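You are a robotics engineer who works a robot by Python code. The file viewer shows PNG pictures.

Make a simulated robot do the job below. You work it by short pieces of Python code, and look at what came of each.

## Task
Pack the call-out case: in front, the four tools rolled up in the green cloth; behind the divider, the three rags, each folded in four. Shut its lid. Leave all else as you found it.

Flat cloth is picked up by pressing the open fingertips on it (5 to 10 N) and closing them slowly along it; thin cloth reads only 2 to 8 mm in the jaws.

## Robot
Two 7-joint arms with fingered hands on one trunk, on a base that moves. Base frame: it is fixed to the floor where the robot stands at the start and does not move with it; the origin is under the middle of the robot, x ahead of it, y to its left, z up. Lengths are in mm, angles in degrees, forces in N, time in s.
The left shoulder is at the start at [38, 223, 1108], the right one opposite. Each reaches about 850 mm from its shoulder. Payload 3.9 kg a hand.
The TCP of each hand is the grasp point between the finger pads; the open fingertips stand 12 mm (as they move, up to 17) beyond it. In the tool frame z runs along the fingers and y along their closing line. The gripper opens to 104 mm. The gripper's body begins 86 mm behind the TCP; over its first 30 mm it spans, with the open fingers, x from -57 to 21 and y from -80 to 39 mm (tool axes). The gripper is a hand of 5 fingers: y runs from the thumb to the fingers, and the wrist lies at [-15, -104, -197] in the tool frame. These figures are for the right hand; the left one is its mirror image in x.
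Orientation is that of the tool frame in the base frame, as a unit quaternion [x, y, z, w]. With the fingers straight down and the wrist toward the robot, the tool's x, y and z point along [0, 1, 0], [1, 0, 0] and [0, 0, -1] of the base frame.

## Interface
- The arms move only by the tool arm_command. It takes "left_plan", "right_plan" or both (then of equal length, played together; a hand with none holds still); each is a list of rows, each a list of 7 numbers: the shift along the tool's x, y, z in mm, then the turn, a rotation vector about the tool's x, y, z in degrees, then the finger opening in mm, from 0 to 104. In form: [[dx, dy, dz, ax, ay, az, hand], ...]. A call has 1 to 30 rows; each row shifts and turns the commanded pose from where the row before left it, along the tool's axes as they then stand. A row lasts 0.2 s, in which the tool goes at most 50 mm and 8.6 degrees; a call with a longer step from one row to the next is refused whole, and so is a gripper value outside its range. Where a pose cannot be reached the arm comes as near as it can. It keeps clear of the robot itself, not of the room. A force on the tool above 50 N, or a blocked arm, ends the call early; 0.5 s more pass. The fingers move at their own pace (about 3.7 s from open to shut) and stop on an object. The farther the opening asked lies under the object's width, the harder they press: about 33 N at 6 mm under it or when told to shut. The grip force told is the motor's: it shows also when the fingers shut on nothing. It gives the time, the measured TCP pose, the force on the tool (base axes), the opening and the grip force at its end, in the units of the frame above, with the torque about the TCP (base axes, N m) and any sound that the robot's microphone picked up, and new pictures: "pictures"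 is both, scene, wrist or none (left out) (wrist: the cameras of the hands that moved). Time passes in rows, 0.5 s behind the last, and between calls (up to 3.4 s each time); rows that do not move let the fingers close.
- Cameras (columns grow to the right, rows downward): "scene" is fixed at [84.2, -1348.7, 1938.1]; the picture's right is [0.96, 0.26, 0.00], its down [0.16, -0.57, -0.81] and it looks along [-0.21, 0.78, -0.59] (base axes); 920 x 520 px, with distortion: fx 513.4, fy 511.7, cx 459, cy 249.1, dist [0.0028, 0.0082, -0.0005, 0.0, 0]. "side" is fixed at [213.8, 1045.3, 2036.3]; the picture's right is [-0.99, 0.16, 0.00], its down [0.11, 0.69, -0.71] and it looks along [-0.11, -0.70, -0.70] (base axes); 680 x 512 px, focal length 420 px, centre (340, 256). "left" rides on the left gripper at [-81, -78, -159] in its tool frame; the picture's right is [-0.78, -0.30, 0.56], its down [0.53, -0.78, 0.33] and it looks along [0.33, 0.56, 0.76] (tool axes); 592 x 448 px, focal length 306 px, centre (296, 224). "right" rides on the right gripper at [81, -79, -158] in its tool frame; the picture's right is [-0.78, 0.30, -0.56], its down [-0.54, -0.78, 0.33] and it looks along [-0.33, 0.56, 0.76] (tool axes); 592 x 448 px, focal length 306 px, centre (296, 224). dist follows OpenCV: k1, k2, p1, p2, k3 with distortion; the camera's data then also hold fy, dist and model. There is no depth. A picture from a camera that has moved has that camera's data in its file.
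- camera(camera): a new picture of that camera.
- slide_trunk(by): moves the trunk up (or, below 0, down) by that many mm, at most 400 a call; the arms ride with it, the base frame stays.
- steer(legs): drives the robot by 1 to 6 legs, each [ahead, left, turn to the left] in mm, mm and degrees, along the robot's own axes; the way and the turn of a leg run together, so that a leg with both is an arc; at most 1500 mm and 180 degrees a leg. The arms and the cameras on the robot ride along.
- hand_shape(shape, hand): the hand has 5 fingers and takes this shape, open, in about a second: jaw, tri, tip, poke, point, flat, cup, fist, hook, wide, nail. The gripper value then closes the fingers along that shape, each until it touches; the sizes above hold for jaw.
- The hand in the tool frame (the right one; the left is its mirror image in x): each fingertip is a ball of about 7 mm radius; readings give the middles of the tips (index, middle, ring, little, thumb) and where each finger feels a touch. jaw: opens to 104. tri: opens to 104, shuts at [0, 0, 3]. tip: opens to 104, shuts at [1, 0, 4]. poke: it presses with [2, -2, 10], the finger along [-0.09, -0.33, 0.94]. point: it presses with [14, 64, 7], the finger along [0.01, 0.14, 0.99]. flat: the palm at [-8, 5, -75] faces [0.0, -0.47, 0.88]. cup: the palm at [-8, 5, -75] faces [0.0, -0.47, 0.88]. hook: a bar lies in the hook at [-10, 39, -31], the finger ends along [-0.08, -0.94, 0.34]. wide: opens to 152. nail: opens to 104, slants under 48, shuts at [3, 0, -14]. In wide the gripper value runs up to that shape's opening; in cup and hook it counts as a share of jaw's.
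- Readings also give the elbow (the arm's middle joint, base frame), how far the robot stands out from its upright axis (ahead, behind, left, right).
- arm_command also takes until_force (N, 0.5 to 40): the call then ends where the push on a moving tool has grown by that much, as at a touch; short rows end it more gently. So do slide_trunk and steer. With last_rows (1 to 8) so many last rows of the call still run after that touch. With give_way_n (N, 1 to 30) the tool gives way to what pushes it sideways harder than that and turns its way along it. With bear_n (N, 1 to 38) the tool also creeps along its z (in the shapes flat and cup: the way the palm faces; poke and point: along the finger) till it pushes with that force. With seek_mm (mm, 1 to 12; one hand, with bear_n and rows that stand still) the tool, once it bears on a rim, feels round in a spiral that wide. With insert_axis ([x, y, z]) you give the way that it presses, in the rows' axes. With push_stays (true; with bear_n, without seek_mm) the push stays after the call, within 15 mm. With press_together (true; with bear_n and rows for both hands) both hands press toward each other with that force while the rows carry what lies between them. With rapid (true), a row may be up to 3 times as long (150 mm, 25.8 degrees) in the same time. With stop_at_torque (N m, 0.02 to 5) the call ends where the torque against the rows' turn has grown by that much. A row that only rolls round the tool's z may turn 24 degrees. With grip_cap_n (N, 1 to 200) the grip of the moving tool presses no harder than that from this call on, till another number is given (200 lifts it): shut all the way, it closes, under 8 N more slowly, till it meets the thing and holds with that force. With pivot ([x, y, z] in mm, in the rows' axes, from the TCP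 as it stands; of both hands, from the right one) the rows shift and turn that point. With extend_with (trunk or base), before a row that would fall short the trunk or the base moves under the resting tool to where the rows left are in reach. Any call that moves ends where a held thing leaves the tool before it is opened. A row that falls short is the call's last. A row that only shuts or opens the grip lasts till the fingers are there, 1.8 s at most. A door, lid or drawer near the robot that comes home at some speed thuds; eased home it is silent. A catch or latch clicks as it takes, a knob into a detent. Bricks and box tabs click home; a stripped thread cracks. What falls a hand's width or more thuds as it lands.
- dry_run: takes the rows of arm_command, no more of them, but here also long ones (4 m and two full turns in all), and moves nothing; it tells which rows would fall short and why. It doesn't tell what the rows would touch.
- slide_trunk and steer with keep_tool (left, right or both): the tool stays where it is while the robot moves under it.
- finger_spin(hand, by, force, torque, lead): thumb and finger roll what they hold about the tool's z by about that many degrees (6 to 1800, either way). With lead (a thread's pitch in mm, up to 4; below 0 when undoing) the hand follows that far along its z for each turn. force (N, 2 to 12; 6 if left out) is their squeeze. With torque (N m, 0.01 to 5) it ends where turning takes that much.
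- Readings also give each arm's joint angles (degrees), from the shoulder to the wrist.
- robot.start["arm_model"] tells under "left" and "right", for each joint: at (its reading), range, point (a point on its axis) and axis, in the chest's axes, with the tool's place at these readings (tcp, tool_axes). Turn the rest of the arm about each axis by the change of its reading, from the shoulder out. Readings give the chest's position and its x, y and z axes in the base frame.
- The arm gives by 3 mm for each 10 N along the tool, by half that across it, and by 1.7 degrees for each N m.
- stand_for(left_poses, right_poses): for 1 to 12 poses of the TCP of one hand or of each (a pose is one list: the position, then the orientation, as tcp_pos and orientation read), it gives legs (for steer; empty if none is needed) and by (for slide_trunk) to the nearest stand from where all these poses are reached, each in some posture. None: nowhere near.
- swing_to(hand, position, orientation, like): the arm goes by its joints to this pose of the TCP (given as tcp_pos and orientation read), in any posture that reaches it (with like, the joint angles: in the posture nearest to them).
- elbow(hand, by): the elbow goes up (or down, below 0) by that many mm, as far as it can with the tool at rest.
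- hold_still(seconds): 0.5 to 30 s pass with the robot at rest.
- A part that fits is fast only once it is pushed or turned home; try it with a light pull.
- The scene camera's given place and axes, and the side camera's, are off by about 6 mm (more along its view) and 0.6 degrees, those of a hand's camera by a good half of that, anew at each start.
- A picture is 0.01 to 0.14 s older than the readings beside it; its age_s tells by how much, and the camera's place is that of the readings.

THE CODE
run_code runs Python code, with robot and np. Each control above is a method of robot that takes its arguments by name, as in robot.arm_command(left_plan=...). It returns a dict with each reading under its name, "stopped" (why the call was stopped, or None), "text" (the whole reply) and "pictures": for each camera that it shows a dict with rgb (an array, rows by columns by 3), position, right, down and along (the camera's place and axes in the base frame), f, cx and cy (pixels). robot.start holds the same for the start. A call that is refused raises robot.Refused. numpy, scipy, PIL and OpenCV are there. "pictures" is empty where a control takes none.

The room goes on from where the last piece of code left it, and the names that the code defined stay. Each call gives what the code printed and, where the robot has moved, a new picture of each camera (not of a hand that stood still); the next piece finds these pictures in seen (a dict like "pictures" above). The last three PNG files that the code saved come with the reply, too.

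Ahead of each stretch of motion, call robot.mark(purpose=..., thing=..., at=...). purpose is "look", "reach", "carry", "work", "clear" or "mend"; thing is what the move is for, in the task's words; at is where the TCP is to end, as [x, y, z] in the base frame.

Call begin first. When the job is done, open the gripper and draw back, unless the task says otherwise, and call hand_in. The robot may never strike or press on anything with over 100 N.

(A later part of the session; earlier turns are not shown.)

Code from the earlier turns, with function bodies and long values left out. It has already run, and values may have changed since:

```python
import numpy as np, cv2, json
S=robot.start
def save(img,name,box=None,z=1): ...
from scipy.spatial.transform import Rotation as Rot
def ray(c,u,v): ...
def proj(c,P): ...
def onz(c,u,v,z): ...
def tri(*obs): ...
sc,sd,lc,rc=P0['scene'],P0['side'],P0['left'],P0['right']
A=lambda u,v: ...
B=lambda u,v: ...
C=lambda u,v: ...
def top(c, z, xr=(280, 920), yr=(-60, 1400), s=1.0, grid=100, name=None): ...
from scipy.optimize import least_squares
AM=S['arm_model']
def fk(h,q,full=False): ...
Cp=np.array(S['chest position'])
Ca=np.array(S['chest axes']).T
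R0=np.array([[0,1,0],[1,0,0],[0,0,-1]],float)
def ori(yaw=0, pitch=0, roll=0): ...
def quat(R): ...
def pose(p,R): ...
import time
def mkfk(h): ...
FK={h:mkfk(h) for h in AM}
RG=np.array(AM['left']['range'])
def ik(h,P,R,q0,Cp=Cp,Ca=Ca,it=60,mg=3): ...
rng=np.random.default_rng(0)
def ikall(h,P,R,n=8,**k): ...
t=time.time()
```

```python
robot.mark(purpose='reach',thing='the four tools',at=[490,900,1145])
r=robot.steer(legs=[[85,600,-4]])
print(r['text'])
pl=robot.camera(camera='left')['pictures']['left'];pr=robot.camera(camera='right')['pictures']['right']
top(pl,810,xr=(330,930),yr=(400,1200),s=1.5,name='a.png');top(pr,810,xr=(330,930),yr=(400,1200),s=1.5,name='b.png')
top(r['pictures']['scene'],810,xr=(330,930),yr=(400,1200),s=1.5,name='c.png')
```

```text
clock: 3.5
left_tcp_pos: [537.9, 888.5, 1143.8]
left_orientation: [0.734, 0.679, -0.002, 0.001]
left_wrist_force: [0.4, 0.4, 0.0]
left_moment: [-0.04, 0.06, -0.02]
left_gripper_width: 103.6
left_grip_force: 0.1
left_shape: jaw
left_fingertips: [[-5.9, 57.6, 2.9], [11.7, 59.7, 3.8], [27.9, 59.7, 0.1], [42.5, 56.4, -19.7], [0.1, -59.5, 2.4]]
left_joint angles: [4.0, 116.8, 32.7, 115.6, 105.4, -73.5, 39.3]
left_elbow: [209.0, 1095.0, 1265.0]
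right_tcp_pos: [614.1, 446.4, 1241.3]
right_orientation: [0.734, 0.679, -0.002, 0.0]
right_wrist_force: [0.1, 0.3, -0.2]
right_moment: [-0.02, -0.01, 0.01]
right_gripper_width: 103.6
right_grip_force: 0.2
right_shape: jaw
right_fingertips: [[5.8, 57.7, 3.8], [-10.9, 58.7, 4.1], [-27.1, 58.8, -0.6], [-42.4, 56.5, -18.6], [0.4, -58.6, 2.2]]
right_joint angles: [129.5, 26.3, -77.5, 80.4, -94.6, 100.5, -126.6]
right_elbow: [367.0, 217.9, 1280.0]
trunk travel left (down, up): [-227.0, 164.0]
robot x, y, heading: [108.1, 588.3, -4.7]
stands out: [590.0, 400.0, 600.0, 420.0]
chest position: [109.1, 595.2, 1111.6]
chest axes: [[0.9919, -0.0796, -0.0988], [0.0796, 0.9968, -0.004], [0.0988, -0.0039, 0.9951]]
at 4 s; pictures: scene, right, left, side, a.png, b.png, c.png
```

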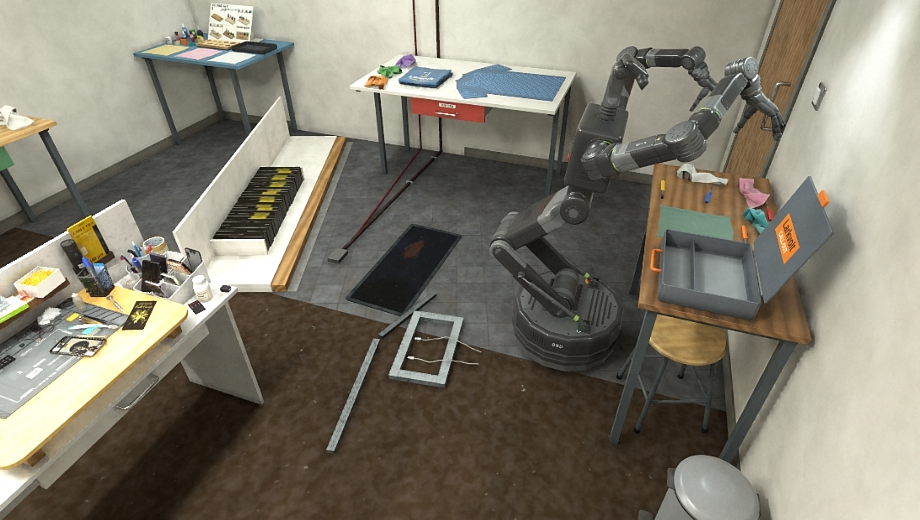

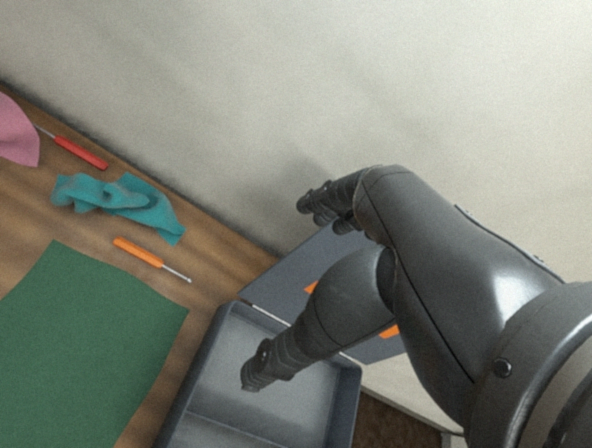

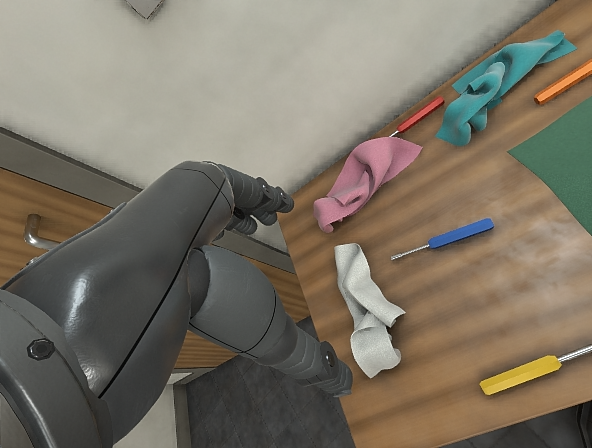

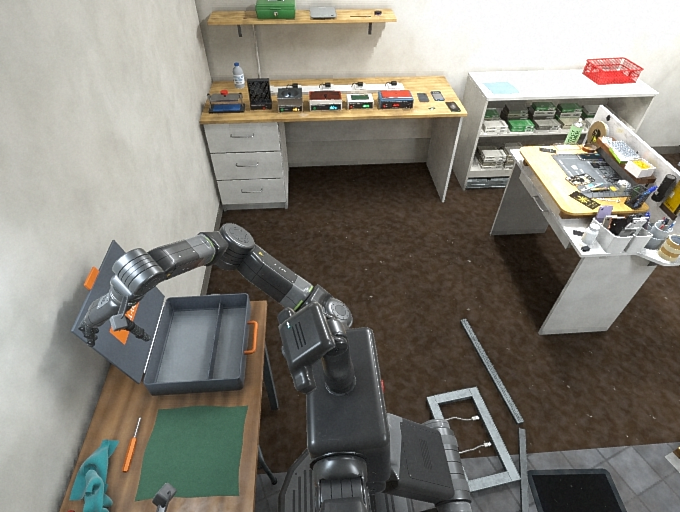

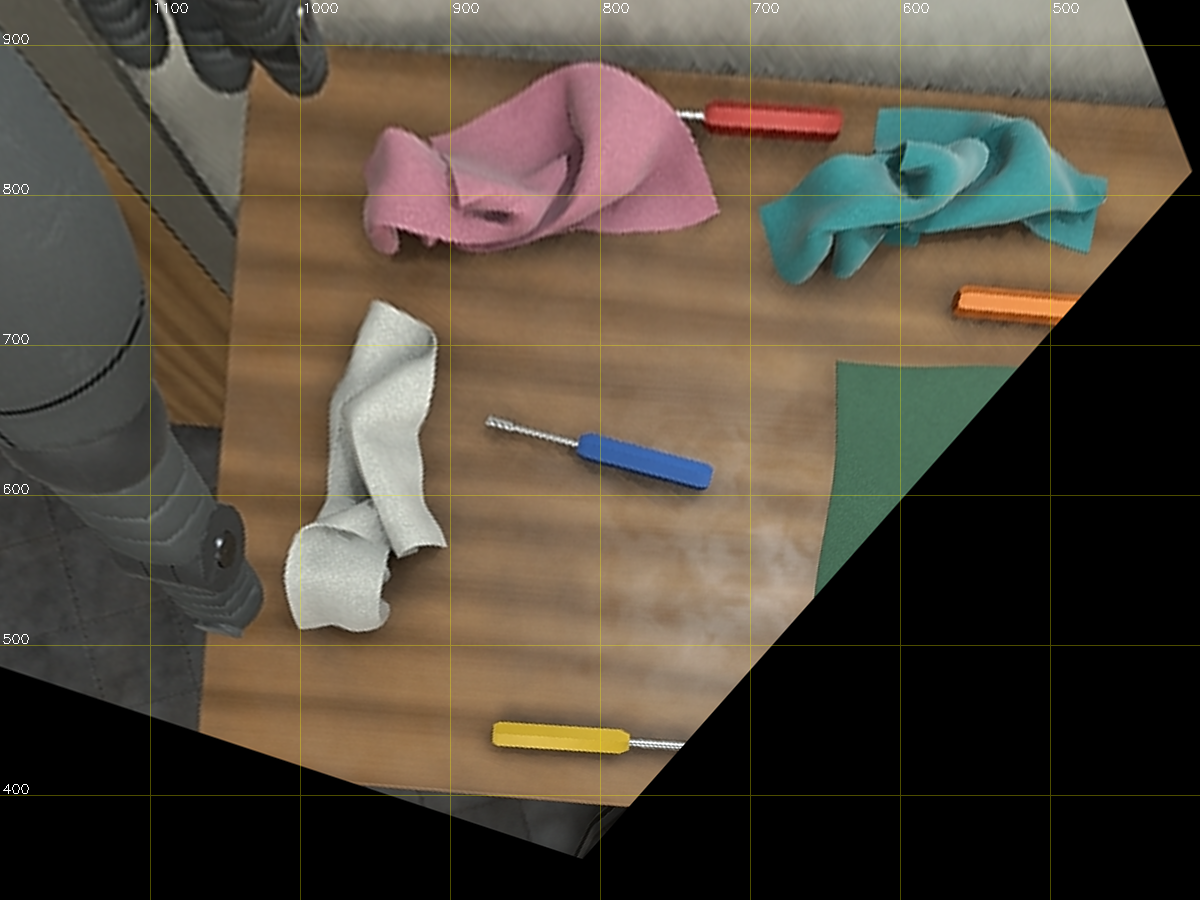

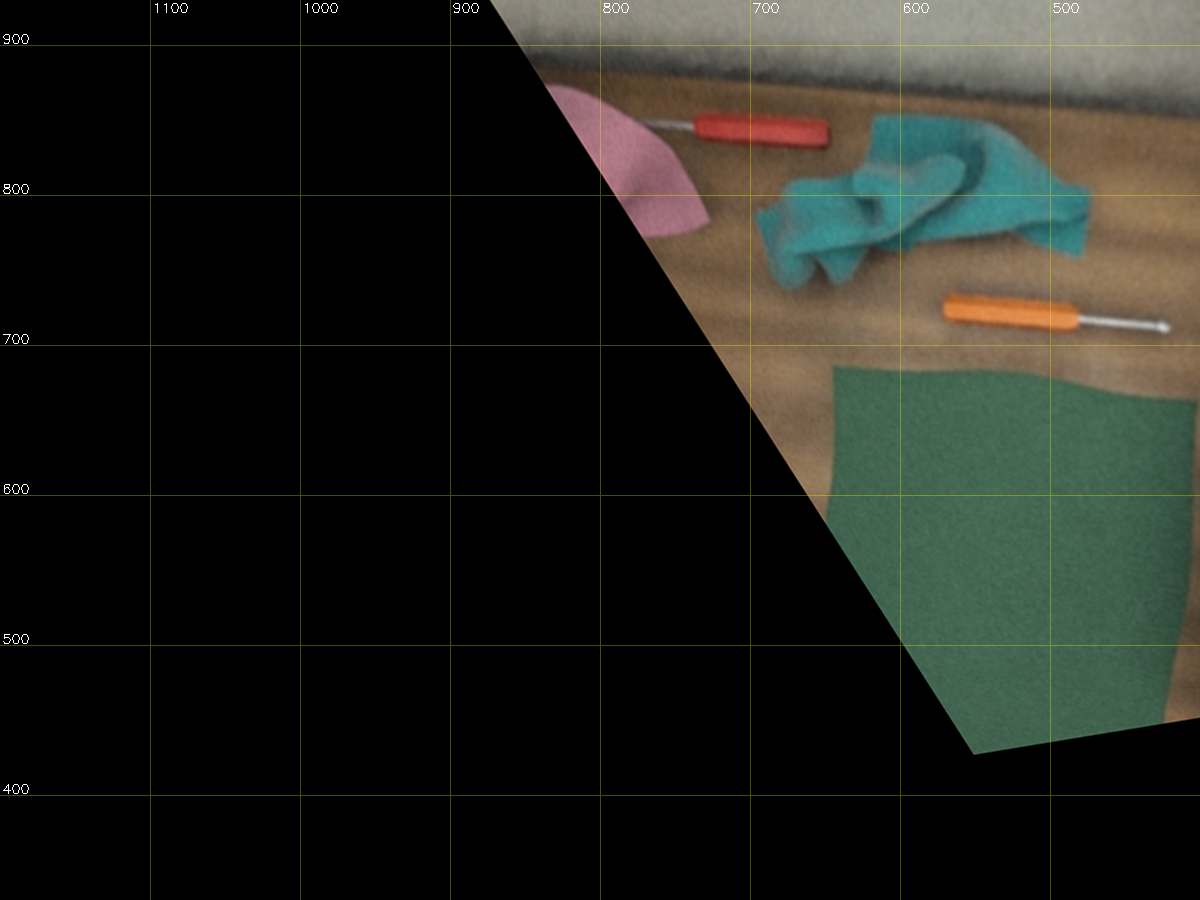

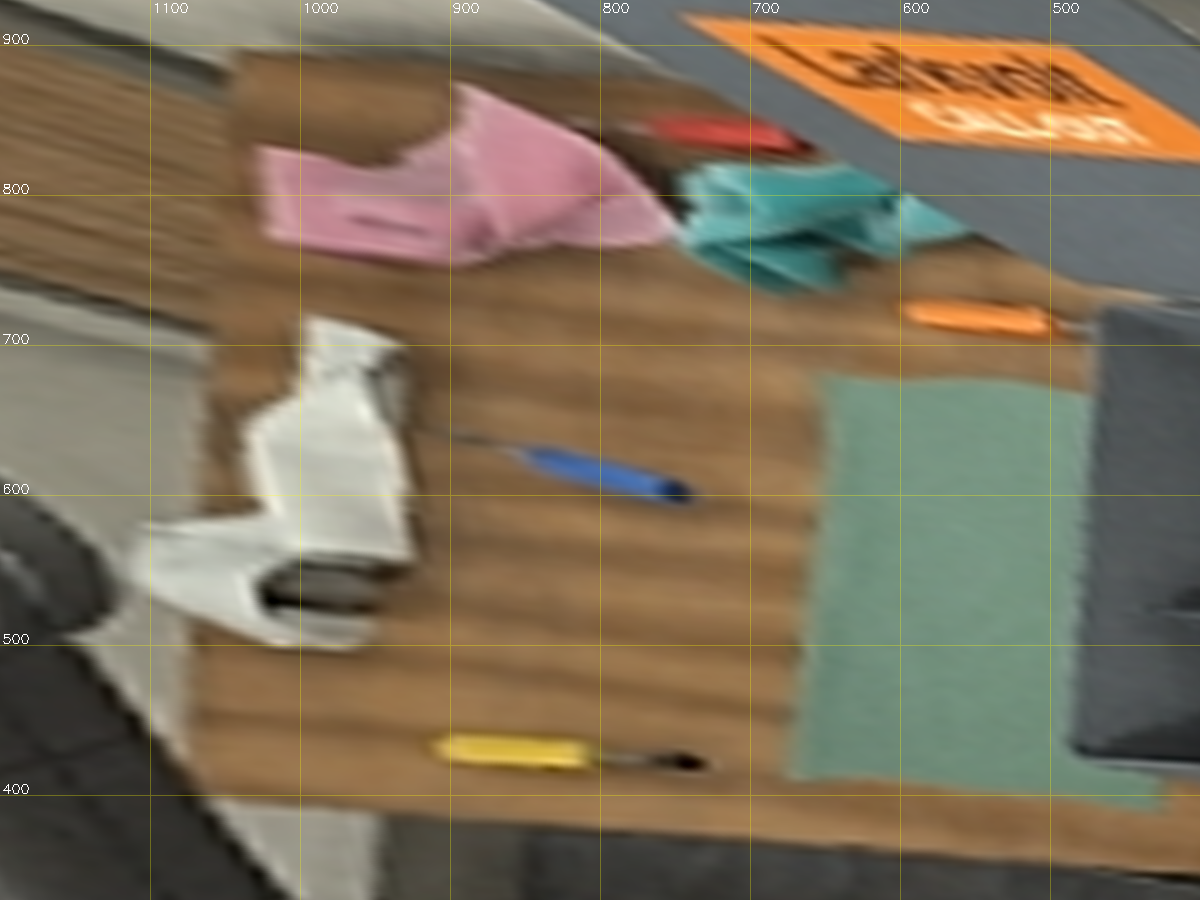

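```python
save(pl['rgb'],'a.png',(290,0,592,230),4);save(pl['rgb'],'b.png',(290,200,592,448),4);save(pr['rgb'],'c.png',(0,70,300,350),4)
HIST={'l0':lc,'r0':rc,'l1':pl,'r1':pr,'sc1':r['pictures']['scene'],'sd0':sd,'sc0':sc}
last=r
```

```text
at 4 s; pictures: a.png, b.png, c.png
```

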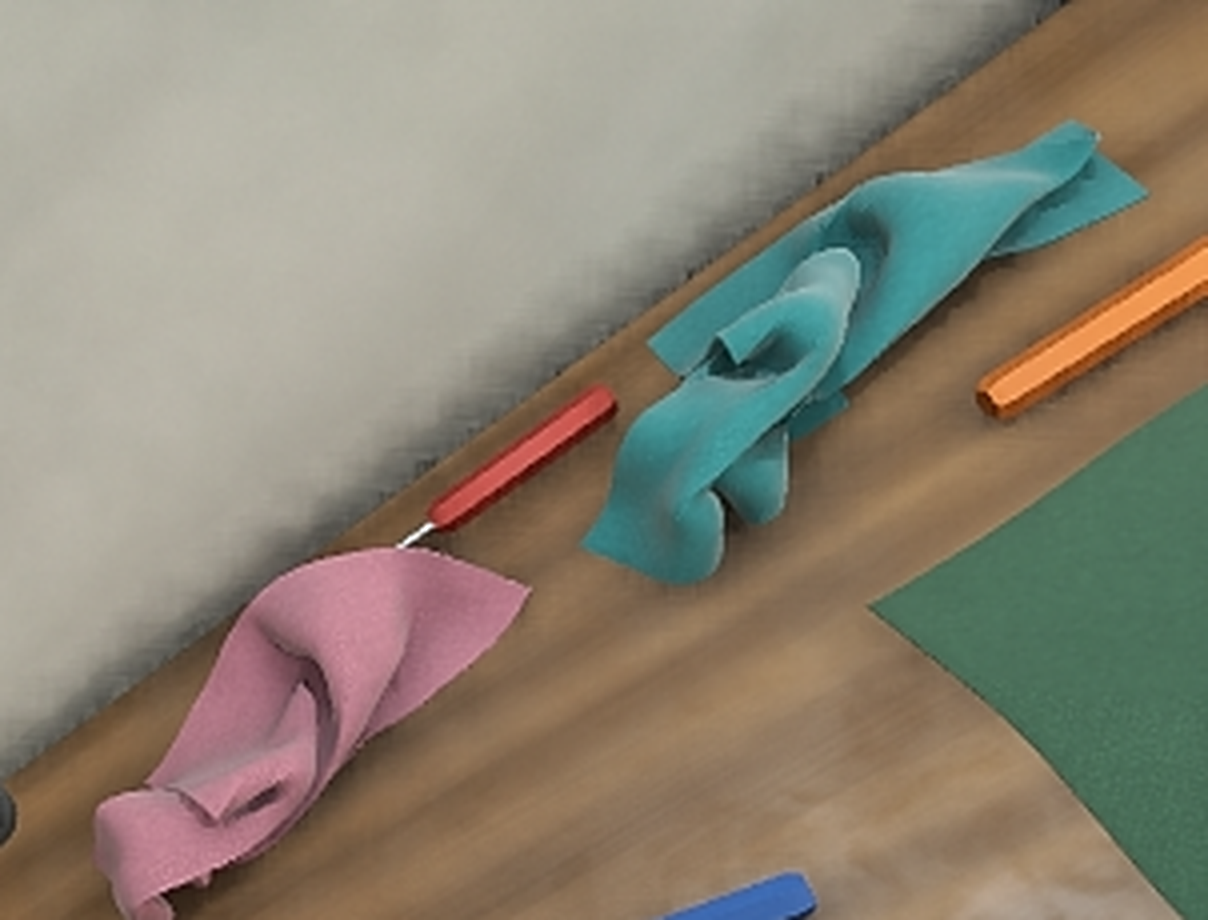

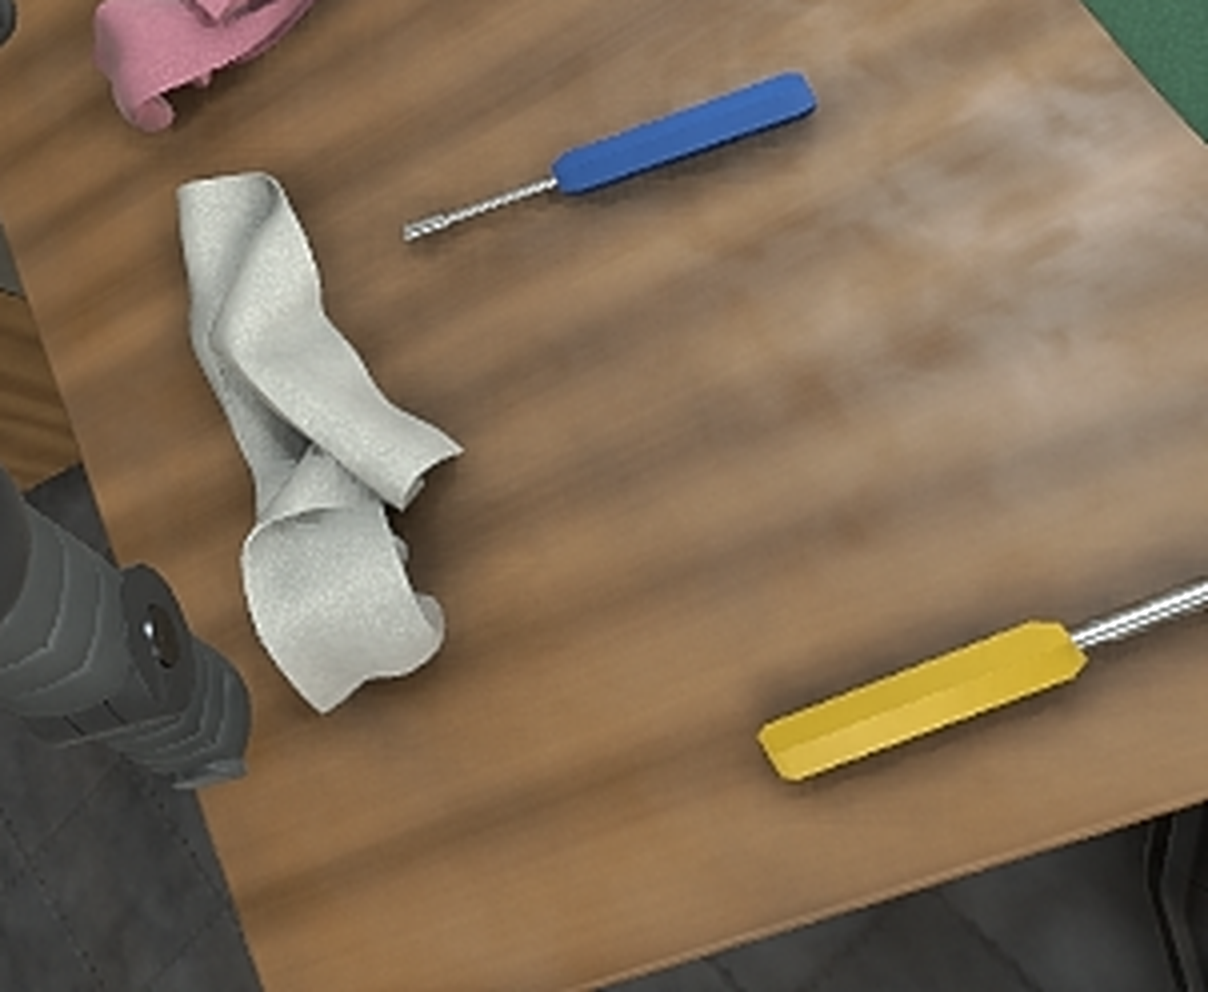

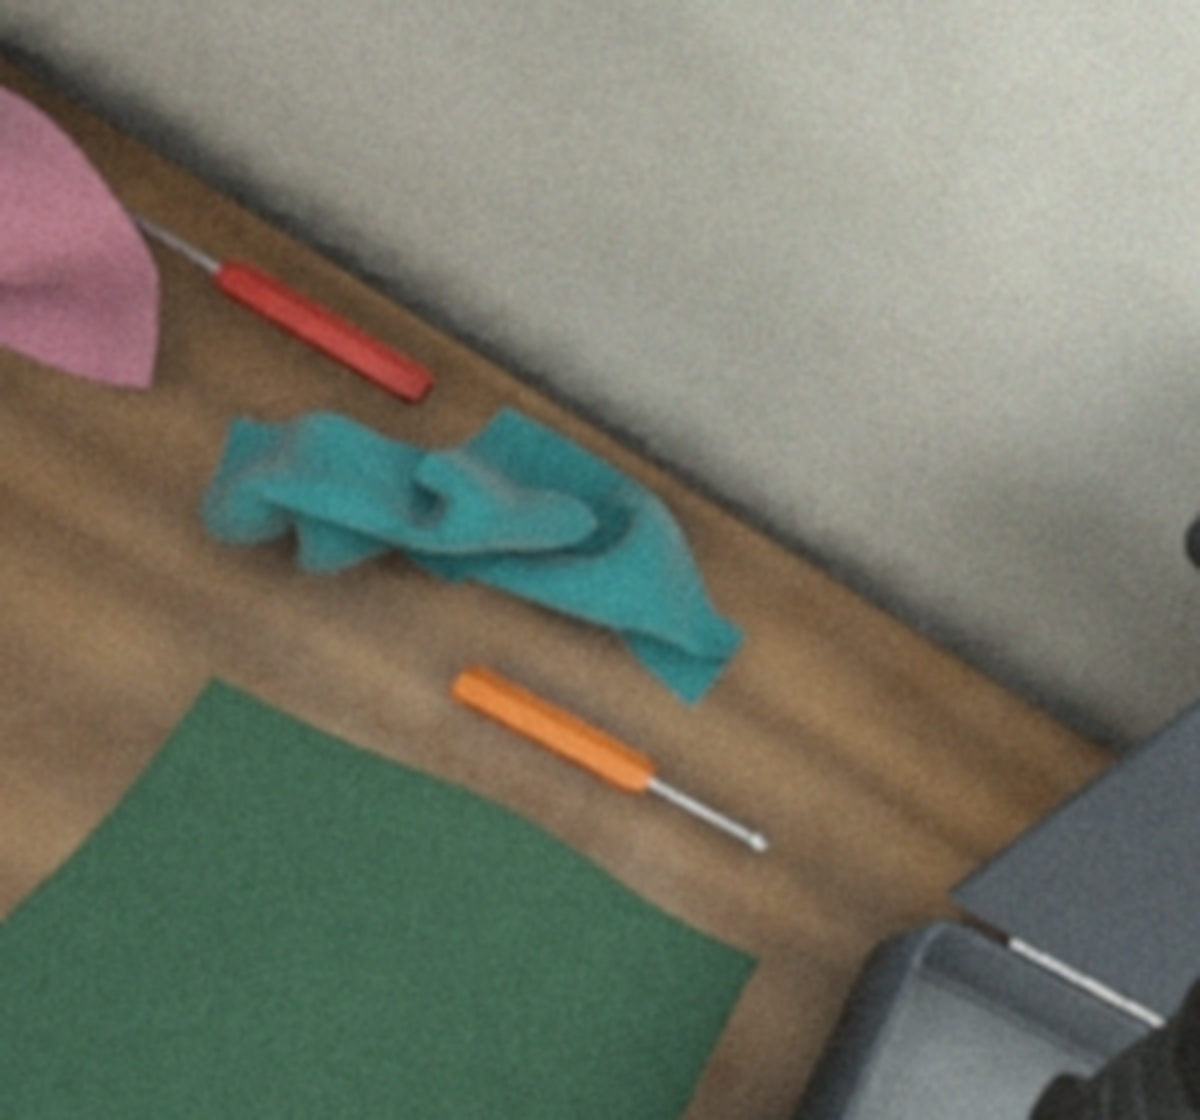

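```python
for k,c in HIST.items(): c['name']={'l':'left','r':'right'}.get(k[0]) or ('scene' if k.startswith('sc') else 'side')
La=lambda u,v:(pl,290+u/4-.5,v/4-.5); Lb=lambda u,v:(pl,290+u/4-.5,200+v/4-.5); Rc=lambda u,v:(pr,u/4-.5,70+v/4-.5)
OBS={
'gNR':[B(832,703),C(750,707)],'gFR':[B(473,717),C(659,425),Rc(758,961)],'gNL':[B(797,1061),C(511,783),A(161,340)],
'gFL':[B(381,1084),A(441,385),La(868,606),Rc(214,677)],
'otip':[B(401,751),C(621,401),Rc(766,847)],'oneck':[B(379,830),C(575,428),Rc(649,781)],'obutt':[B(341,962),La(986,402),Rc(459,683)],
'rneck':[La(434,524),Rc(220,270)],'rbutt':[La(610,397),Rc(427,389)],
'pk1':[La(531,590),Rc(150,388)],'t1':[La(648,343),Rc(506,407),B(118,1080)],'t2':[La(1149,193),Rc(693,706),B(315,842)],'t3':[La(583,544),Rc(236,419)],'t4':[La(847,402),Rc(456,582)],
'lidTL':[B(126,404),C(398,46),A(760,224)],'lidTR':[B(295,39),A(856,452),(rc,239,68)],'lidBL':[B(398,615),C(645,334),Rc(950,893)],
'lab1':[B(279,406),C(586,119)],'lab2':[B(338,459),C(642,196),A(620,437)],'tNR':[B(905,284),A(75,733)],'tFR':[(rc,193,176),A(766,878)],
'hl':[B(416,573),C(682,314),Rc(1010,942)],'divL':[B(682,596),C(738,521)]}
ONT={'gNR':2,'gFR':2,'gNL':2,'gFL':2,'tNR':0,'tFR':0,'t1':2,'t2':2}
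COR={n:np.zeros(6) for n in ('left','right','side','scene')}
def corr(c,x=None):
    if x is None:x=COR[c['name']]
    M=np.array([c['right'],c['down'],c['along']]).T;M2=M@Rot.from_rotvec(np.radians(x[3:])).as_matrix()
    d=dict(c);d['position']=c['position']+M@x[:3];d['right'],d['down'],d['along']=M2.T;return d
def bundle(zt0=None):
    global ZT,PTS
    names=list(OBS);cn=list(COR)
    x0=np.r_[np.concatenate([COR[n] for n in cn]),810,np.concatenate([tri(*OBS[n])[0] for n in names])]
    def f(x):
        cx={n:x[6*i:6*i+6] for i,n in enumerate(cn)};zt=x[24];res=[];cache={}
        for i,n in enumerate(names):
            P=x[25+3*i:28+3*i]
            for c,u,v in OBS[n]:
                if id(c) not in cache:cache[id(c)]=corr(c,cx[c['name']])
                res+=list((proj(cache[id(c)],P)[0]-[u,v])/.6)
            if n in ONT:res.append((P[2]-zt-ONT[n])/1.0)
        for n in cn:
            s=(2.2,.22) if n in('left','right') else (4,.4)
            res+=list(cx[n][:3]/s[0])+list(cx[n][3:]/s[1])
        if zt0 is not None:res.append((zt-zt0)/.5)
        return np.array(res)
    o=least_squares(f,x0,loss='soft_l1',f_scale=1.5)
    for i,n in enumerate(cn):COR[n]=o.x[6*i:6*i+6];print(n,np.round(COR[n],2).tolist())
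    ZT=o.x[24];PTS={n:o.x[25+3*i:28+3*i] for i,n in enumerate(names)};print('ZT',ZT,'rms',np.sqrt(np.mean(o.fun**2)))
bundle()
for n in PTS:print(n,PTS[n],[np.round(proj(corr(c),PTS[n])[0]-[u,v],1).tolist() for c,u,v in OBS[n]])
def oz(o,z): return onz(corr(o[0]),o[1],o[2],z)
for n,o in (('bneck',Lb(556,181)),('bbutt',Lb(810,91)),('btip',Lb(403,236)),('yneck',Lb(1076,640)),('ybutt',Lb(772,758)),('ytip',C(468,792)),('ybutt0',C(360,832)),('yneck0',C(421,808))):print(n,oz(o,ZT+8))
```

```text
left [1.02, 1.5, 0.24, -0.05, -0.07, 0.14]
right [3.72, -0.16, -0.47, -0.12, 0.27, 0.05]
side [-0.32, 2.85, -1.56, -0.19, 0.14, -0.25]
scene [1.66, 0.11, 2.11, -0.2, 0.18, 0.26]
ZT 799.3967131418177 rms 0.5561936889019594
gNR [396.3 422.7 801.3] [[0.4, -0.1], [-0.1, -0.1]]
gFR [666.1 393.1 801.2] [[0.4, 0.2], [-0.4, 0.2], [0.6, -0.1]]
gNL [421.2 670.2 801.6] [[-0.2, 0.2], [0.3, 0.0], [-0.1, -0.2]]
gFL [690.6 641.3 801.7] [[-0.4, -0.1], [-0.3, 0.9], [0.1, 0.1], [-0.1, -0.1]]
otip [712.9 415.3 810.5] [[0.1, -0.3], [0.1, -0.4], [-0.5, -0.1]]
oneck [718.1 475.6 812.5] [[-0.3, 0.2], [-0.0, -0.5], [-0.2, 0.5]]
obutt [726.7 564.8 810.7] [[-0.0, 0.6], [0.7, 0.1], [0.1, -0.7]]
rneck [848.7 731.9 810.6] [[0.0, 0.0], [0.0, -0.0]]
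rbutt [844.6 642.2 808.6] [[-0.3, -0.2], [-0.0, 0.4]]
pk1 [787.  722.  807.6] [[0.1, 0.1], [0.0, -0.1]]
t1 [860.3 612.7 801.5] [[-0.1, 0.1], [0.1, 0.1], [0.0, -0.0]]
t2 [764.2 471.8 801.7] [[-0.4, 0.1], [0.4, 0.2], [0.5, -0.1]]
t3 [792.9 693.  803.2] [[-0.0, -0.0], [-0.0, 0.0]]
t4 [769.1 588.1 803.6] [[0.0, 0.0], [0.0, -0.0]]
lidTL [ 779.7  339.9 1158.2] [[0.3, 0.5], [0.0, -0.2], [0.1, -0.1]]
lidTR [ 752.3    0.7 1157.8] [[-0.2, -0.0], [-0.6, 0.4], [0.2, -0.2]]
lidBL [706.1 344.5 880.2] [[-0.3, 0.2], [0.0, -0.5], [-0.3, 0.4]]
lab1 [ 741.   273.5 1055.8] [[0.0, 0.0], [-0.0, -0.0]]
lab2 [724.  274.2 987.6] [[0.3, -0.1], [-0.1, 0.1], [0.5, -0.0]]
tNR [328.1  12.9 798.9] [[0.3, -0.4], [0.4, -0.4]]
tFR [825.  -23.4 799.2] [[0.1, 0.1], [0.1, -0.3]]
hl [698.9 307.5 878.1] [[0.0, -0.3], [0.0, 0.5], [0.2, -0.3]]
divL [507.  349.8 865.5] [[-2.0, -0.3], [0.1, 0.5]]
bneck [632.8 816.4 807.4]
bbutt [609.3 727.9 807.4]
btip [648.8 877.8 807.4]
yneck [433.8 781.4 807.4]
ybutt [439.2 872.8 807.4]
ytip [429.8 720.1 807.4]
ybutt0 [441.4 880.1 807.4]
yneck0 [435.8 785.7 807.4]
at 4 s; pictures: none, as the robot has not moved
```

```python
from scipy.spatial.transform import Slerp
ZT=799.5
def cur(h,r=None):
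    r=r or last
    return np.array(r[h+'_tcp_pos'],float),Rot.from_quat(r[h+'_orientation']).as_matrix()
def torows(p,R,seq):
    rows=[]
    for P,Q,g in seq:
        rows.append([float(a) for a in np.r_[R.T@(P-p),np.degrees(Rot.from_matrix(R.T@Q).as_rotvec()),g]]);p,R=P,Q
    return rows
def dry(**k):
    a={}
    for h,w in k.items():
        p,R=cur(h);a[h+'_plan']=torows(p,R,[(np.array(x[0],float),x[1],x[2] if len(x)>2 else 50) for x in w])
    return robot.dry_run(**a)
UU=np.array([np.cos(np.radians(-6)),np.sin(np.radians(-6)),0]);VV=np.array([-UU[1],UU[0],0]);G0=np.array([408.7,546.4,ZT])
def G(u,v,z=0): return G0+UU*u+VV*v+[0,0,z]
d=dry(left=[([438.5,851,900],ori(-4)),([438.5,851,815],ori(-4)),(G(85,69,60),ori(-6)),(G(85,69,17),ori(-6)),([616,752,900],ori(-15)),([616,752,815],ori(-15)),(G(102,-69,60),ori(-6)),(G(102,-69,17),ori(-6)),([846,667,900],ori(-3)),([846,667,815],ori(-3))])
print(d.keys());print(d['text'])
d=dry(right=[([724,540,900],ori(-5)),([724,540,815],ori(-5)),(G(119,69,60),ori(-6)),(G(119,69,17),ori(-6))]);print(d['text'])
```

```text
dict_keys(['stopped', 'text', 'left hand would fall short', 'left fingertips at the last pose, as now bent (base frame)', 'pictures'])
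left hand would fall short: row 1, 2, 3, 4, 5, 7, 8, 9, 10 (row 1: joint 4 at its end (1 is at the shoulder); short by 98.0 mm and 0.0 degrees; another posture of the arm reaches the last pose; with extend_with the robot looks for a place from which the rows are in reach)
left fingertips at the last pose, as now bent (base frame): [[902.0, 656.0, 813.0], [904.0, 673.0, 813.0], [906.0, 690.0, 817.0], [904.0, 705.0, 836.0], [786.0, 668.0, 814.0]]
every row is in reach
right fingertips at the last pose, as now bent (base frame): [[591.0, 601.0, 815.0], [591.0, 584.0, 814.0], [589.0, 567.0, 818.0], [585.0, 552.0, 837.0], [475.0, 607.0, 816.0]]
at 4 s; pictures: scene, side
```

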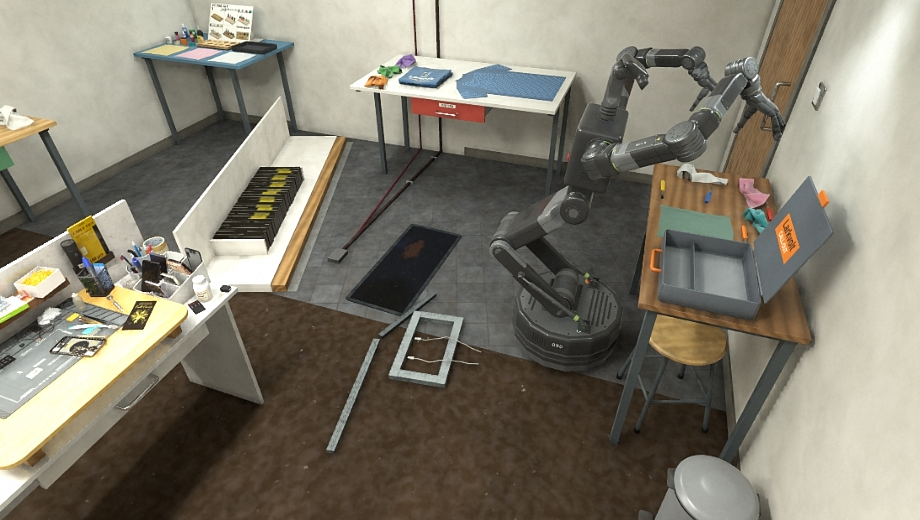

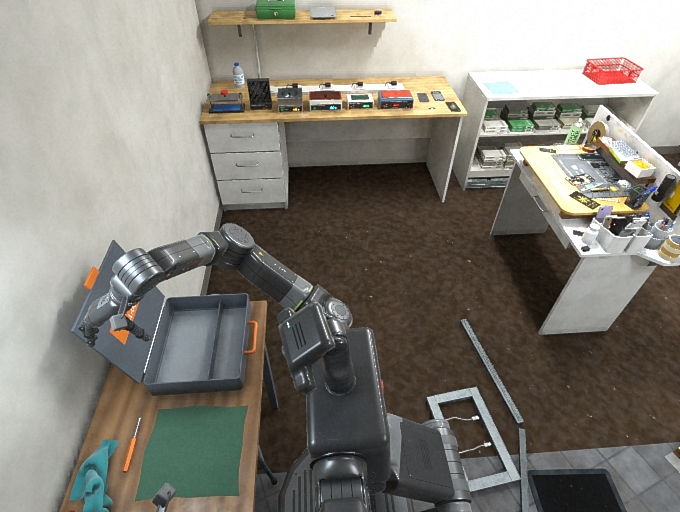

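```python
def chest(r=None):
    r=r or last
    return dict(Cp=np.array(r['chest position'],float),Ca=np.array(r['chest axes']).T)
def sols(h,P,R,n=40,ch=None):
    ch=ch or chest();o=ikall(h,P,R,n,**ch);out=[]
    for q in o:
        el=ch['Cp']+ch['Ca']@FK[h](q)[2][3];mg=np.min(np.minimum(q-RG[:,0],RG[:,1]-q))
        out.append((mg,q,el))
    return sorted(out,key=lambda a:-a[0])
ch=chest();ch2=dict(Cp=ch['Cp']+[0,0,120],Ca=ch['Ca'])
for nm,P,R in (('Y',[438.5,851,815],ori(-4)),('Yp',G(85,69,17),ori(-6)),('Bp',G(102,-69,17),ori(-6)),('R',[846,667,815],ori(-3,8)),('edge',G(20,90,15),ori(-40))):
    for c_ in (ch,ch2):
        print(nm,c_['Cp'][2]);ss=sols('left',P,R,ch=c_)
        for mg,q,el in ss[:6]:print('   %.0f'%mg,np.round(q),np.round(el))
```

```text
Y 1111.6
Y 1231.6
   9 [  5.  74. -48. 135.   4. -58.  78.] [ 202. 1122. 1123.]
   9 [-15.  64. -22. 135.   8. -59.  62.] [ 152. 1105. 1078.]
   9 [-22.  51. -10. 135.  11. -61.  46.] [ 106. 1070. 1032.]
   9 [  56.   77. -104.  135.   -0.  -57.   94.] [ 257. 1122. 1166.]
   9 [-24.  38.  -1. 135.  14. -64.  30.] [  71. 1020.  991.]
   9 [-22.  53. -11. 135.  11. -61.  48.] [ 111. 1076. 1038.]
Yp 1111.6
   15 [  85.   28. -101.  129. -143.   92.  -77.] [ 469.  924. 1050.]
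   15 [  94.   26. -109.  129. -139.   86.  -70.] [ 478.  913. 1095.]
   15 [  88.   27. -103.  129.   38.  -90.  105.] [ 472.  922. 1063.]
   15 [ 79.  28. -94. 129.  34. -96.  97.] [ 460.  929. 1020.]
   15 [  93.   26. -108.  129.   40.  -88.  108.] [ 477.  916. 1086.]
   15 [  87.   27. -102.  129.   38.  -91.  104.] [ 471.  923. 1059.]
Yp 1231.6
   27 [ 57.  29. -93. 117.  13. -87.  91.] [ 409.  933. 1043.]
   27 [ 59.  29. -94. 117.  14. -87.  92.] [ 412.  933. 1047.]
   27 [ 59.  29. -95. 117.  14. -87.  93.] [ 414.  933. 1049.]
   27 [ 12.  10. -43. 117. -13. -87.  41.] [221. 853. 907.]
   27 [ 14.  12. -45. 117. -11. -88.  44.] [232. 863. 910.]
   27 [ 61.  28. -97. 117.  15. -86.  95.] [ 420.  931. 1058.]
Bp 1111.6
   21 [ 85.   3. -98. 107.  42. -94. 105.] [ 486.  782. 1045.]
   18 [  82.    3.  -96.  107. -141.   97.  -78.] [ 483.  784. 1028.]
   18 [ 107.   -5. -118.  107. -123.   75.  -59.] [ 481.  743. 1165.]
   16 [  78.    3.  -92.  107. -145.   99.  -82.] [ 476.  786. 1006.]
   15 [  77.    3.  -91.  107.   34. -100.   97.] [ 474.  787. 1000.]
   13 [  73.    3.  -87.  107.   31. -102.   93.] [467. 787. 980.]
Bp 1231.6
   23 [ 53.   4. -87.  96.  11. -92.  86.] [ 407.  796. 1006.]
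   22 [ 34.  -1. -67.  96.  -8. -92.  65.] [325. 778. 943.]
   22 [ 39.   1. -72.  96.  -3. -93.  71.] [350. 786. 957.]
   19 [ 27.  -4. -60.  96. -15. -91.  57.] [292. 763. 929.]
   16 [ 23.  -7. -55.  96. -20. -89.  52.] [267. 749. 922.]
   15 [  76.    0. -111.   96. -149.   83.  -71.] [ 469.  772. 1110.]
R 1111.6
   42 [ 88.  19. -99.  56.  52. -46.  59.] [ 485.  873. 1063.]
   41 [ 78.  18. -76.  56.  39. -54.  49.] [ 475.  872. 1016.]
   41 [  91.   18. -104.   56.   55.  -44.   61.] [ 487.  871. 1075.]
   38 [ 70.  15. -58.  56.  28. -59.  41.] [465. 858. 980.]
   38 [ 70.  15. -57.  56.  27. -59.  40.] [464. 856. 977.]
   37 [ 69.  14. -54.  56.  26. -60.  38.] [462. 852. 972.]
R 1231.6
   33 [ 72.  10. -87.  37.  40. -36.  54.] [ 467.  828. 1099.]
   33 [ 71.  10. -84.  37.  38. -37.  53.] [ 466.  827. 1095.]
   33 [ 70.  10. -79.  37.  35. -38.  50.] [ 462.  827. 1088.]
   33 [ 69.  10. -75.  37.  33. -38.  49.] [ 460.  826. 1084.]
   32 [ 67.   9. -71.  37.  30. -39.  46.] [ 458.  824. 1078.]
   32 [ 67.   9. -68.  37.  28. -39.  45.] [ 456.  823. 1075.]
edge 1111.6
edge 1231.6
   16 [ 32.  42. -70. 128.  14. -67.  44.] [ 300. 1008. 1000.]
   16 [ 24.  40. -62. 128.  14. -69.  37.] [275. 999. 980.]
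   16 [ 31.  42. -69. 128.  14. -67.  43.] [ 297. 1007.  998.]
   16 [ 12.  32. -47. 128.  13. -72.  23.] [225. 972. 946.]
   16 [ 32.  42. -70. 128.  14. -67.  44.] [ 301. 1008. 1001.]
   16 [  6.  27. -40. 128.  12. -73.  15.] [195. 948. 930.]
at 4 s; pictures: none, as the robot has not moved
```

```python
def brief(r,hs=('left','right')):
    print('t',r.get('clock'),'stopped',r['stopped'])
    for h in hs:
        if h+'_tcp_pos' not in r: continue
        p,R=cur(h,r)
        print(h,p,'z',np.round(R[:,2],2).tolist(),'y',np.round(R[:,1],2).tolist(),'F',r[h+'_wrist_force'],'w',r[h+'_gripper_width'],'gf',r[h+'_grip_force'],'q',np.round(r[h+'_joint angles']).tolist())
    known=('clock','stopped','text','pictures','trunk','robot x','stands','chest')
    for k,v in r.items():
        if k.startswith(known):continue
        if k.split('_',1)[-1] in('tcp_pos','orientation','wrist_force','moment','gripper_width','grip_force','shape','fingertips','joint angles','elbow'):continue
        print('  ',k,v)
robot.mark(purpose='reach',thing='the yellow tool',at=[438,851,900])
last=robot.slide_trunk(by=130,keep_tool='both');brief(last);print(last['chest position'],last['chest axes'],last['trunk travel left (down, up)'])
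for h,P,R in (('left',[438.5,851,890],ori(-4)),('left',[438.5,851,815],ori(-4)),('right',[724,540,890],ori(-5)),('right',G(119,69,17),ori(-6))):
    print(h,P)
    for mg,q,el in sols(h,P,R)[:6]:print('   %.0f'%mg,np.round(q),np.round(el))
```

```text
t 6.1 stopped None
left [ 536.7  886.3 1143.3] z [-0.0, -0.0, -1.0] y [1.0, -0.08, -0.0] F [-0.2, 0.3, 0.3] w 103.6 gf 0.1 q [-12.0, 111.0, 22.0, 125.0, 84.0, -58.0, 50.0]
right [ 613.   444.2 1240.4] z [-0.0, -0.0, -1.0] y [1.0, -0.08, -0.0] F [-0.3, 0.0, -0.4] w 103.6 gf 0.1 q [112.0, 32.0, -85.0, 95.0, -103.0, 89.0, -117.0]
[81.5, 593.6, 1243.2] [[0.9968, -0.0795, -0.006], [0.0795, 0.9968, -0.001], [0.0061, 0.0005, 1.0]] [-357.0, 34.0]
left [438.5, 851, 890]
   5 [ 29.  81. -67. 139.  17. -60.  78.] [ 204. 1128. 1186.]
   5 [ 53.  82. -92. 139.  16. -59.  82.] [ 217. 1128. 1202.]
   5 [ 50.  82. -89. 139.  16. -59.  82.] [ 215. 1128. 1200.]
   5 [  5.  77. -40. 139.  19. -62.  71.] [ 185. 1126. 1161.]
   5 [ -2.  75. -32. 139.  20. -63.  68.] [ 175. 1123. 1148.]
   5 [-16.  63. -13. 139.  22. -68.  54.] [ 138. 1103. 1093.]
left [438.5, 851, 815]
   15 [ 12.  72. -58. 129.   6. -55.  78.] [ 196. 1115. 1131.]
   15 [ 33.  74. -82. 129.   4. -55.  86.] [ 223. 1116. 1155.]
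   15 [  3.  70. -48. 129.   7. -56.  73.] [ 181. 1112. 1118.]
   15 [-13.  61. -26. 129.  10. -58.  59.] [ 138. 1094. 1077.]
   15 [-22.  43.  -8. 129.  14. -62.  36.] [  81. 1038. 1013.]
   15 [-23.  19.   6. 129.  15. -69.   8.] [ 43. 927. 951.]
right [724, 540, 890]
   30 [ 77.   7. -99.  61.  48. -58.  71.] [ 419.  321. 1168.]
   30 [  78.    7.  -99.   60. -132.   57. -109.] [ 419.  321. 1170.]
   29 [ 63.   6. -72.  61.  29. -67.  57.] [ 396.  329. 1101.]
   28 [  85.    5. -113.   60.   57.  -51.   77.] [ 426.  331. 1203.]
   26 [ 57.   3. -57.  61.  18. -70.  49.] [ 381.  347. 1071.]
   25 [ 55.   2. -54.  60.  16. -71.  47.] [ 377.  353. 1064.]
right [534.3 602.6 816.5]
   32 [ 56.  11. -93.  93.  19. -83.  92.] [ 368.  305. 1060.]
   31 [ 52.  11. -88.  93.  15. -84.  88.] [ 355.  306. 1043.]
   30 [  71.    7. -111.   93.   30.  -77.  107.] [ 406.  319. 1128.]
   30 [ 48.  10. -84.  93.  12. -85.  84.] [ 342.  309. 1026.]
   29 [ 43.  10. -78.  93.   8. -86.  79.] [ 325.  314. 1008.]
   28 [ 32.   6. -65.  93.  -2. -87.  66.] [282. 337. 970.]
at 6 s; pictures: scene, side
```

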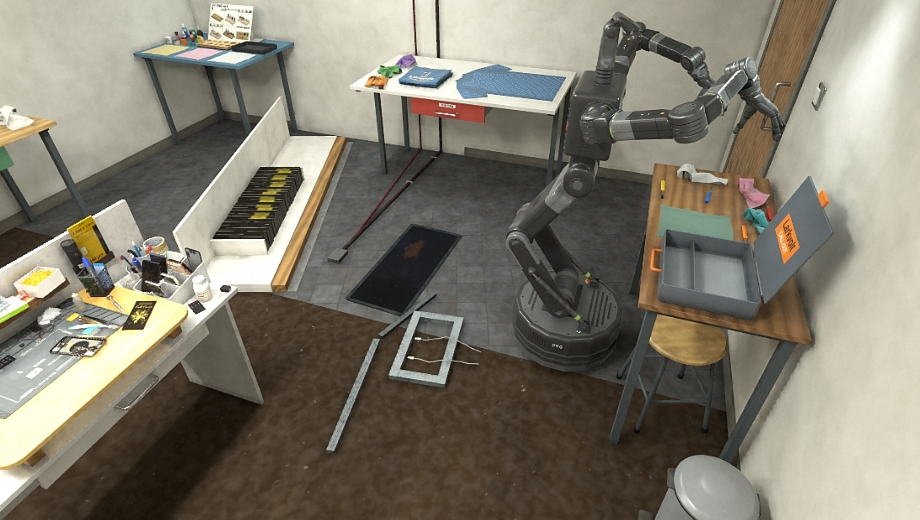

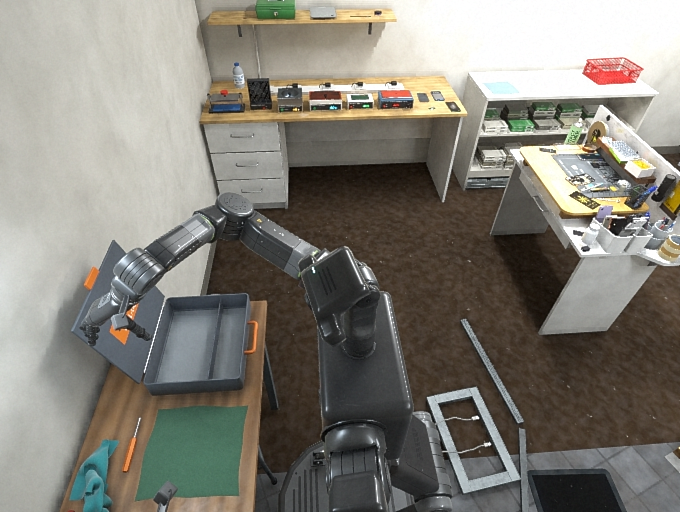

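```python
def simswing(h,P,R,like):
    ch=chest();q1,e=ik(h,P,R,like,**ch);q0=np.array(last[h+'_joint angles'],float);print(h,np.round(q1),e)
    for s in np.linspace(0,1,9):
        p,T,pts,_=FK[h](q0+(q1-q0)*s);print('  ',np.round(ch['Cp']+ch['Ca']@p),np.round(ch['Ca']@T[:,2],2).tolist(),'wrist',np.round(ch['Cp']+ch['Ca']@pts[5]))
    return q1
qL=simswing('left',[445,851,875],ori(-4),[45,78,-88,135,12,-58,84])
qR=simswing('right',[700,540,900],ori(-5),[70,7,-90,65,38,-62,66])
```

```text
left [ 47.  80. -87. 136.  15. -58.  82.] 0.007888558729600188
   [ 536.  885. 1145.] [-0.0, -0.0, -1.0] wrist [ 433.  909. 1342.]
   [ 531.  925. 1107.] [-0.01, 0.02, -1.0] wrist [ 427.  933. 1305.]
   [ 521.  950. 1067.] [-0.02, 0.03, -1.0] wrist [ 418.  949. 1266.]
   [ 509.  961. 1026.] [-0.03, 0.04, -1.0] wrist [ 409.  954. 1226.]
   [497. 957. 986.] [-0.03, 0.03, -1.0] wrist [ 398.  950. 1187.]
   [485. 941. 950.] [-0.04, 0.03, -1.0] wrist [ 386.  937. 1151.]
   [472. 916. 919.] [-0.03, 0.02, -1.0] wrist [ 373.  918. 1119.]
   [460. 885. 894.] [-0.02, 0.01, -1.0] wrist [ 359.  896. 1093.]
   [445. 851. 875.] [0.0, 0.0, -1.0] wrist [ 342.  873. 1072.]
right [ 72.  11. -88.  70.  39. -66.  70.] 0.007276948289694391
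   [ 612.  443. 1241.] [-0.0, -0.0, -1.0] wrist [ 507.  437. 1439.]
   [ 600.  561. 1223.] [-0.18, 0.59, -0.79] wrist [ 533.  447. 1403.]
   [ 600.  646. 1253.] [-0.19, 0.95, -0.23] wrist [ 556.  458. 1365.]
   [ 639.  681. 1293.] [0.13, 0.94, 0.32] wrist [ 574.  469. 1324.]
   [ 707.  670. 1296.] [0.63, 0.61, 0.48] wrist [ 588.  481. 1280.]
   [ 773.  631. 1240.] [0.97, 0.19, 0.16] wrist [ 597.  493. 1236.]
   [ 802.  589. 1134.] [0.91, -0.09, -0.41] wrist [ 602.  507. 1190.]
   [ 776.  557. 1010.] [0.5, -0.13, -0.86] wrist [ 601.  520. 1143.]
   [700. 540. 900.] [0.0, 0.0, -1.0] wrist [ 595.  534. 1097.]
at 6 s; pictures: none, as the robot has not moved
```

```python
qR=simswing('right',[640,530,950],ori(-5),[70,15,-90,85,38,-72,76])
qL=simswing('left',[600,760,950],ori(-15),[70,35,-95,110,35,-70,85])
```

```text
right [ 75.  19. -87.  91.  40. -78.  77.] 0.0413454236975522
   [ 612.  443. 1241.] [-0.0, -0.0, -1.0] wrist [ 507.  437. 1439.]
   [ 589.  565. 1226.] [-0.18, 0.6, -0.78] wrist [ 522.  447. 1404.]
   [ 575.  651. 1264.] [-0.21, 0.96, -0.2] wrist [ 534.  457. 1368.]
   [ 601.  683. 1312.] [0.1, 0.92, 0.37] wrist [ 543.  468. 1331.]
   [ 662.  669. 1323.] [0.61, 0.59, 0.53] wrist [ 548.  478. 1294.]
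   [ 723.  631. 1271.] [0.97, 0.2, 0.17] wrist [ 550.  489. 1256.]
   [ 747.  590. 1169.] [0.91, -0.05, -0.42] wrist [ 548.  501. 1219.]
   [ 718.  556. 1050.] [0.49, -0.09, -0.86] wrist [ 543.  512. 1183.]
   [640. 530. 950.] [0.0, 0.0, -1.0] wrist [ 535.  524. 1147.]
left [ 80.  57. -95. 114.  47. -57.  61.] 0.2237015606635919
   [ 536.  885. 1145.] [-0.0, -0.0, -1.0] wrist [ 433.  909. 1342.]
   [ 539.  928. 1122.] [0.01, -0.06, -1.0] wrist [ 431.  950. 1317.]
   [ 541.  947. 1089.] [0.02, -0.13, -0.99] wrist [ 433.  974. 1283.]
   [ 547.  942. 1053.] [0.01, -0.19, -0.98] wrist [ 441.  978. 1245.]
   [ 557.  915. 1018.] [-0.01, -0.24, -0.97] wrist [ 454.  963. 1211.]
   [568. 875. 990.] [-0.04, -0.24, -0.97] wrist [ 470.  931. 1183.]
   [579. 830. 969.] [-0.05, -0.21, -0.98] wrist [ 486.  889. 1164.]
   [589. 788. 957.] [-0.05, -0.13, -0.99] wrist [ 497.  843. 1153.]
   [600. 760. 950.] [0.0, -0.0, -1.0] wrist [ 503.  802. 1147.]
at 6 s; pictures: none, as the robot has not moved
```

```python
robot.mark(purpose='reach',thing='the blue tool',at=[605,780,940])
last=robot.swing_to(hand='left',position=[605,780,940],orientation=quat(ori(-15)),like=[70,50,-90,110,38,-60,60]);brief(last)
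robot.mark(purpose='reach',thing='the orange tool',at=[645,525,950])
last=robot.swing_to(hand='right',position=[645,525,950],orientation=quat(ori(-5)),like=[75,19,-87,91,40,-78,77]);brief(last)
def shot(n):
    c=robot.camera(camera=n)['pictures'][n];c['name']=n;return c
pl=shot('left');pr=shot('right');HIST['l2']=pl;HIST['r2']=pr
```

```text
t 10.4 stopped None
left [604.9 779.8 939.9] z [-0.0, -0.01, -1.0] y [0.97, -0.26, 0.0] F [0.0, 0.0, 0.0] w 103.6 gf 0.1 q [70.0, 59.0, -85.0, 113.0, 46.0, -57.0, 54.0]
right [ 613.1  443.9 1241.3] z [-0.0, -0.0, -1.0] y [1.0, -0.08, -0.0] F [-0.1, 0.1, -0.3] w 103.6 gf 0.1 q [113.0, 32.0, -84.0, 95.0, -102.0, 89.0, -117.0]
t 16.5 stopped None
left [605.2 780.6 939.9] z [-0.0, 0.0, -1.0] y [0.97, -0.26, -0.0] F [0.1, 0.2, 0.0] w 103.6 gf 0.0 q [71.0, 59.0, -85.0, 113.0, 46.0, -58.0, 54.0]
right [644.9 525.4 949.9] z [0.0, 0.0, -1.0] y [1.0, -0.09, 0.0] F [-0.2, 0.1, -0.4] w 104.0 gf 0.1 q [73.0, 20.0, -84.0, 91.0, 38.0, -79.0, 74.0]
at 17 s; pictures: scene, right, left, side
```

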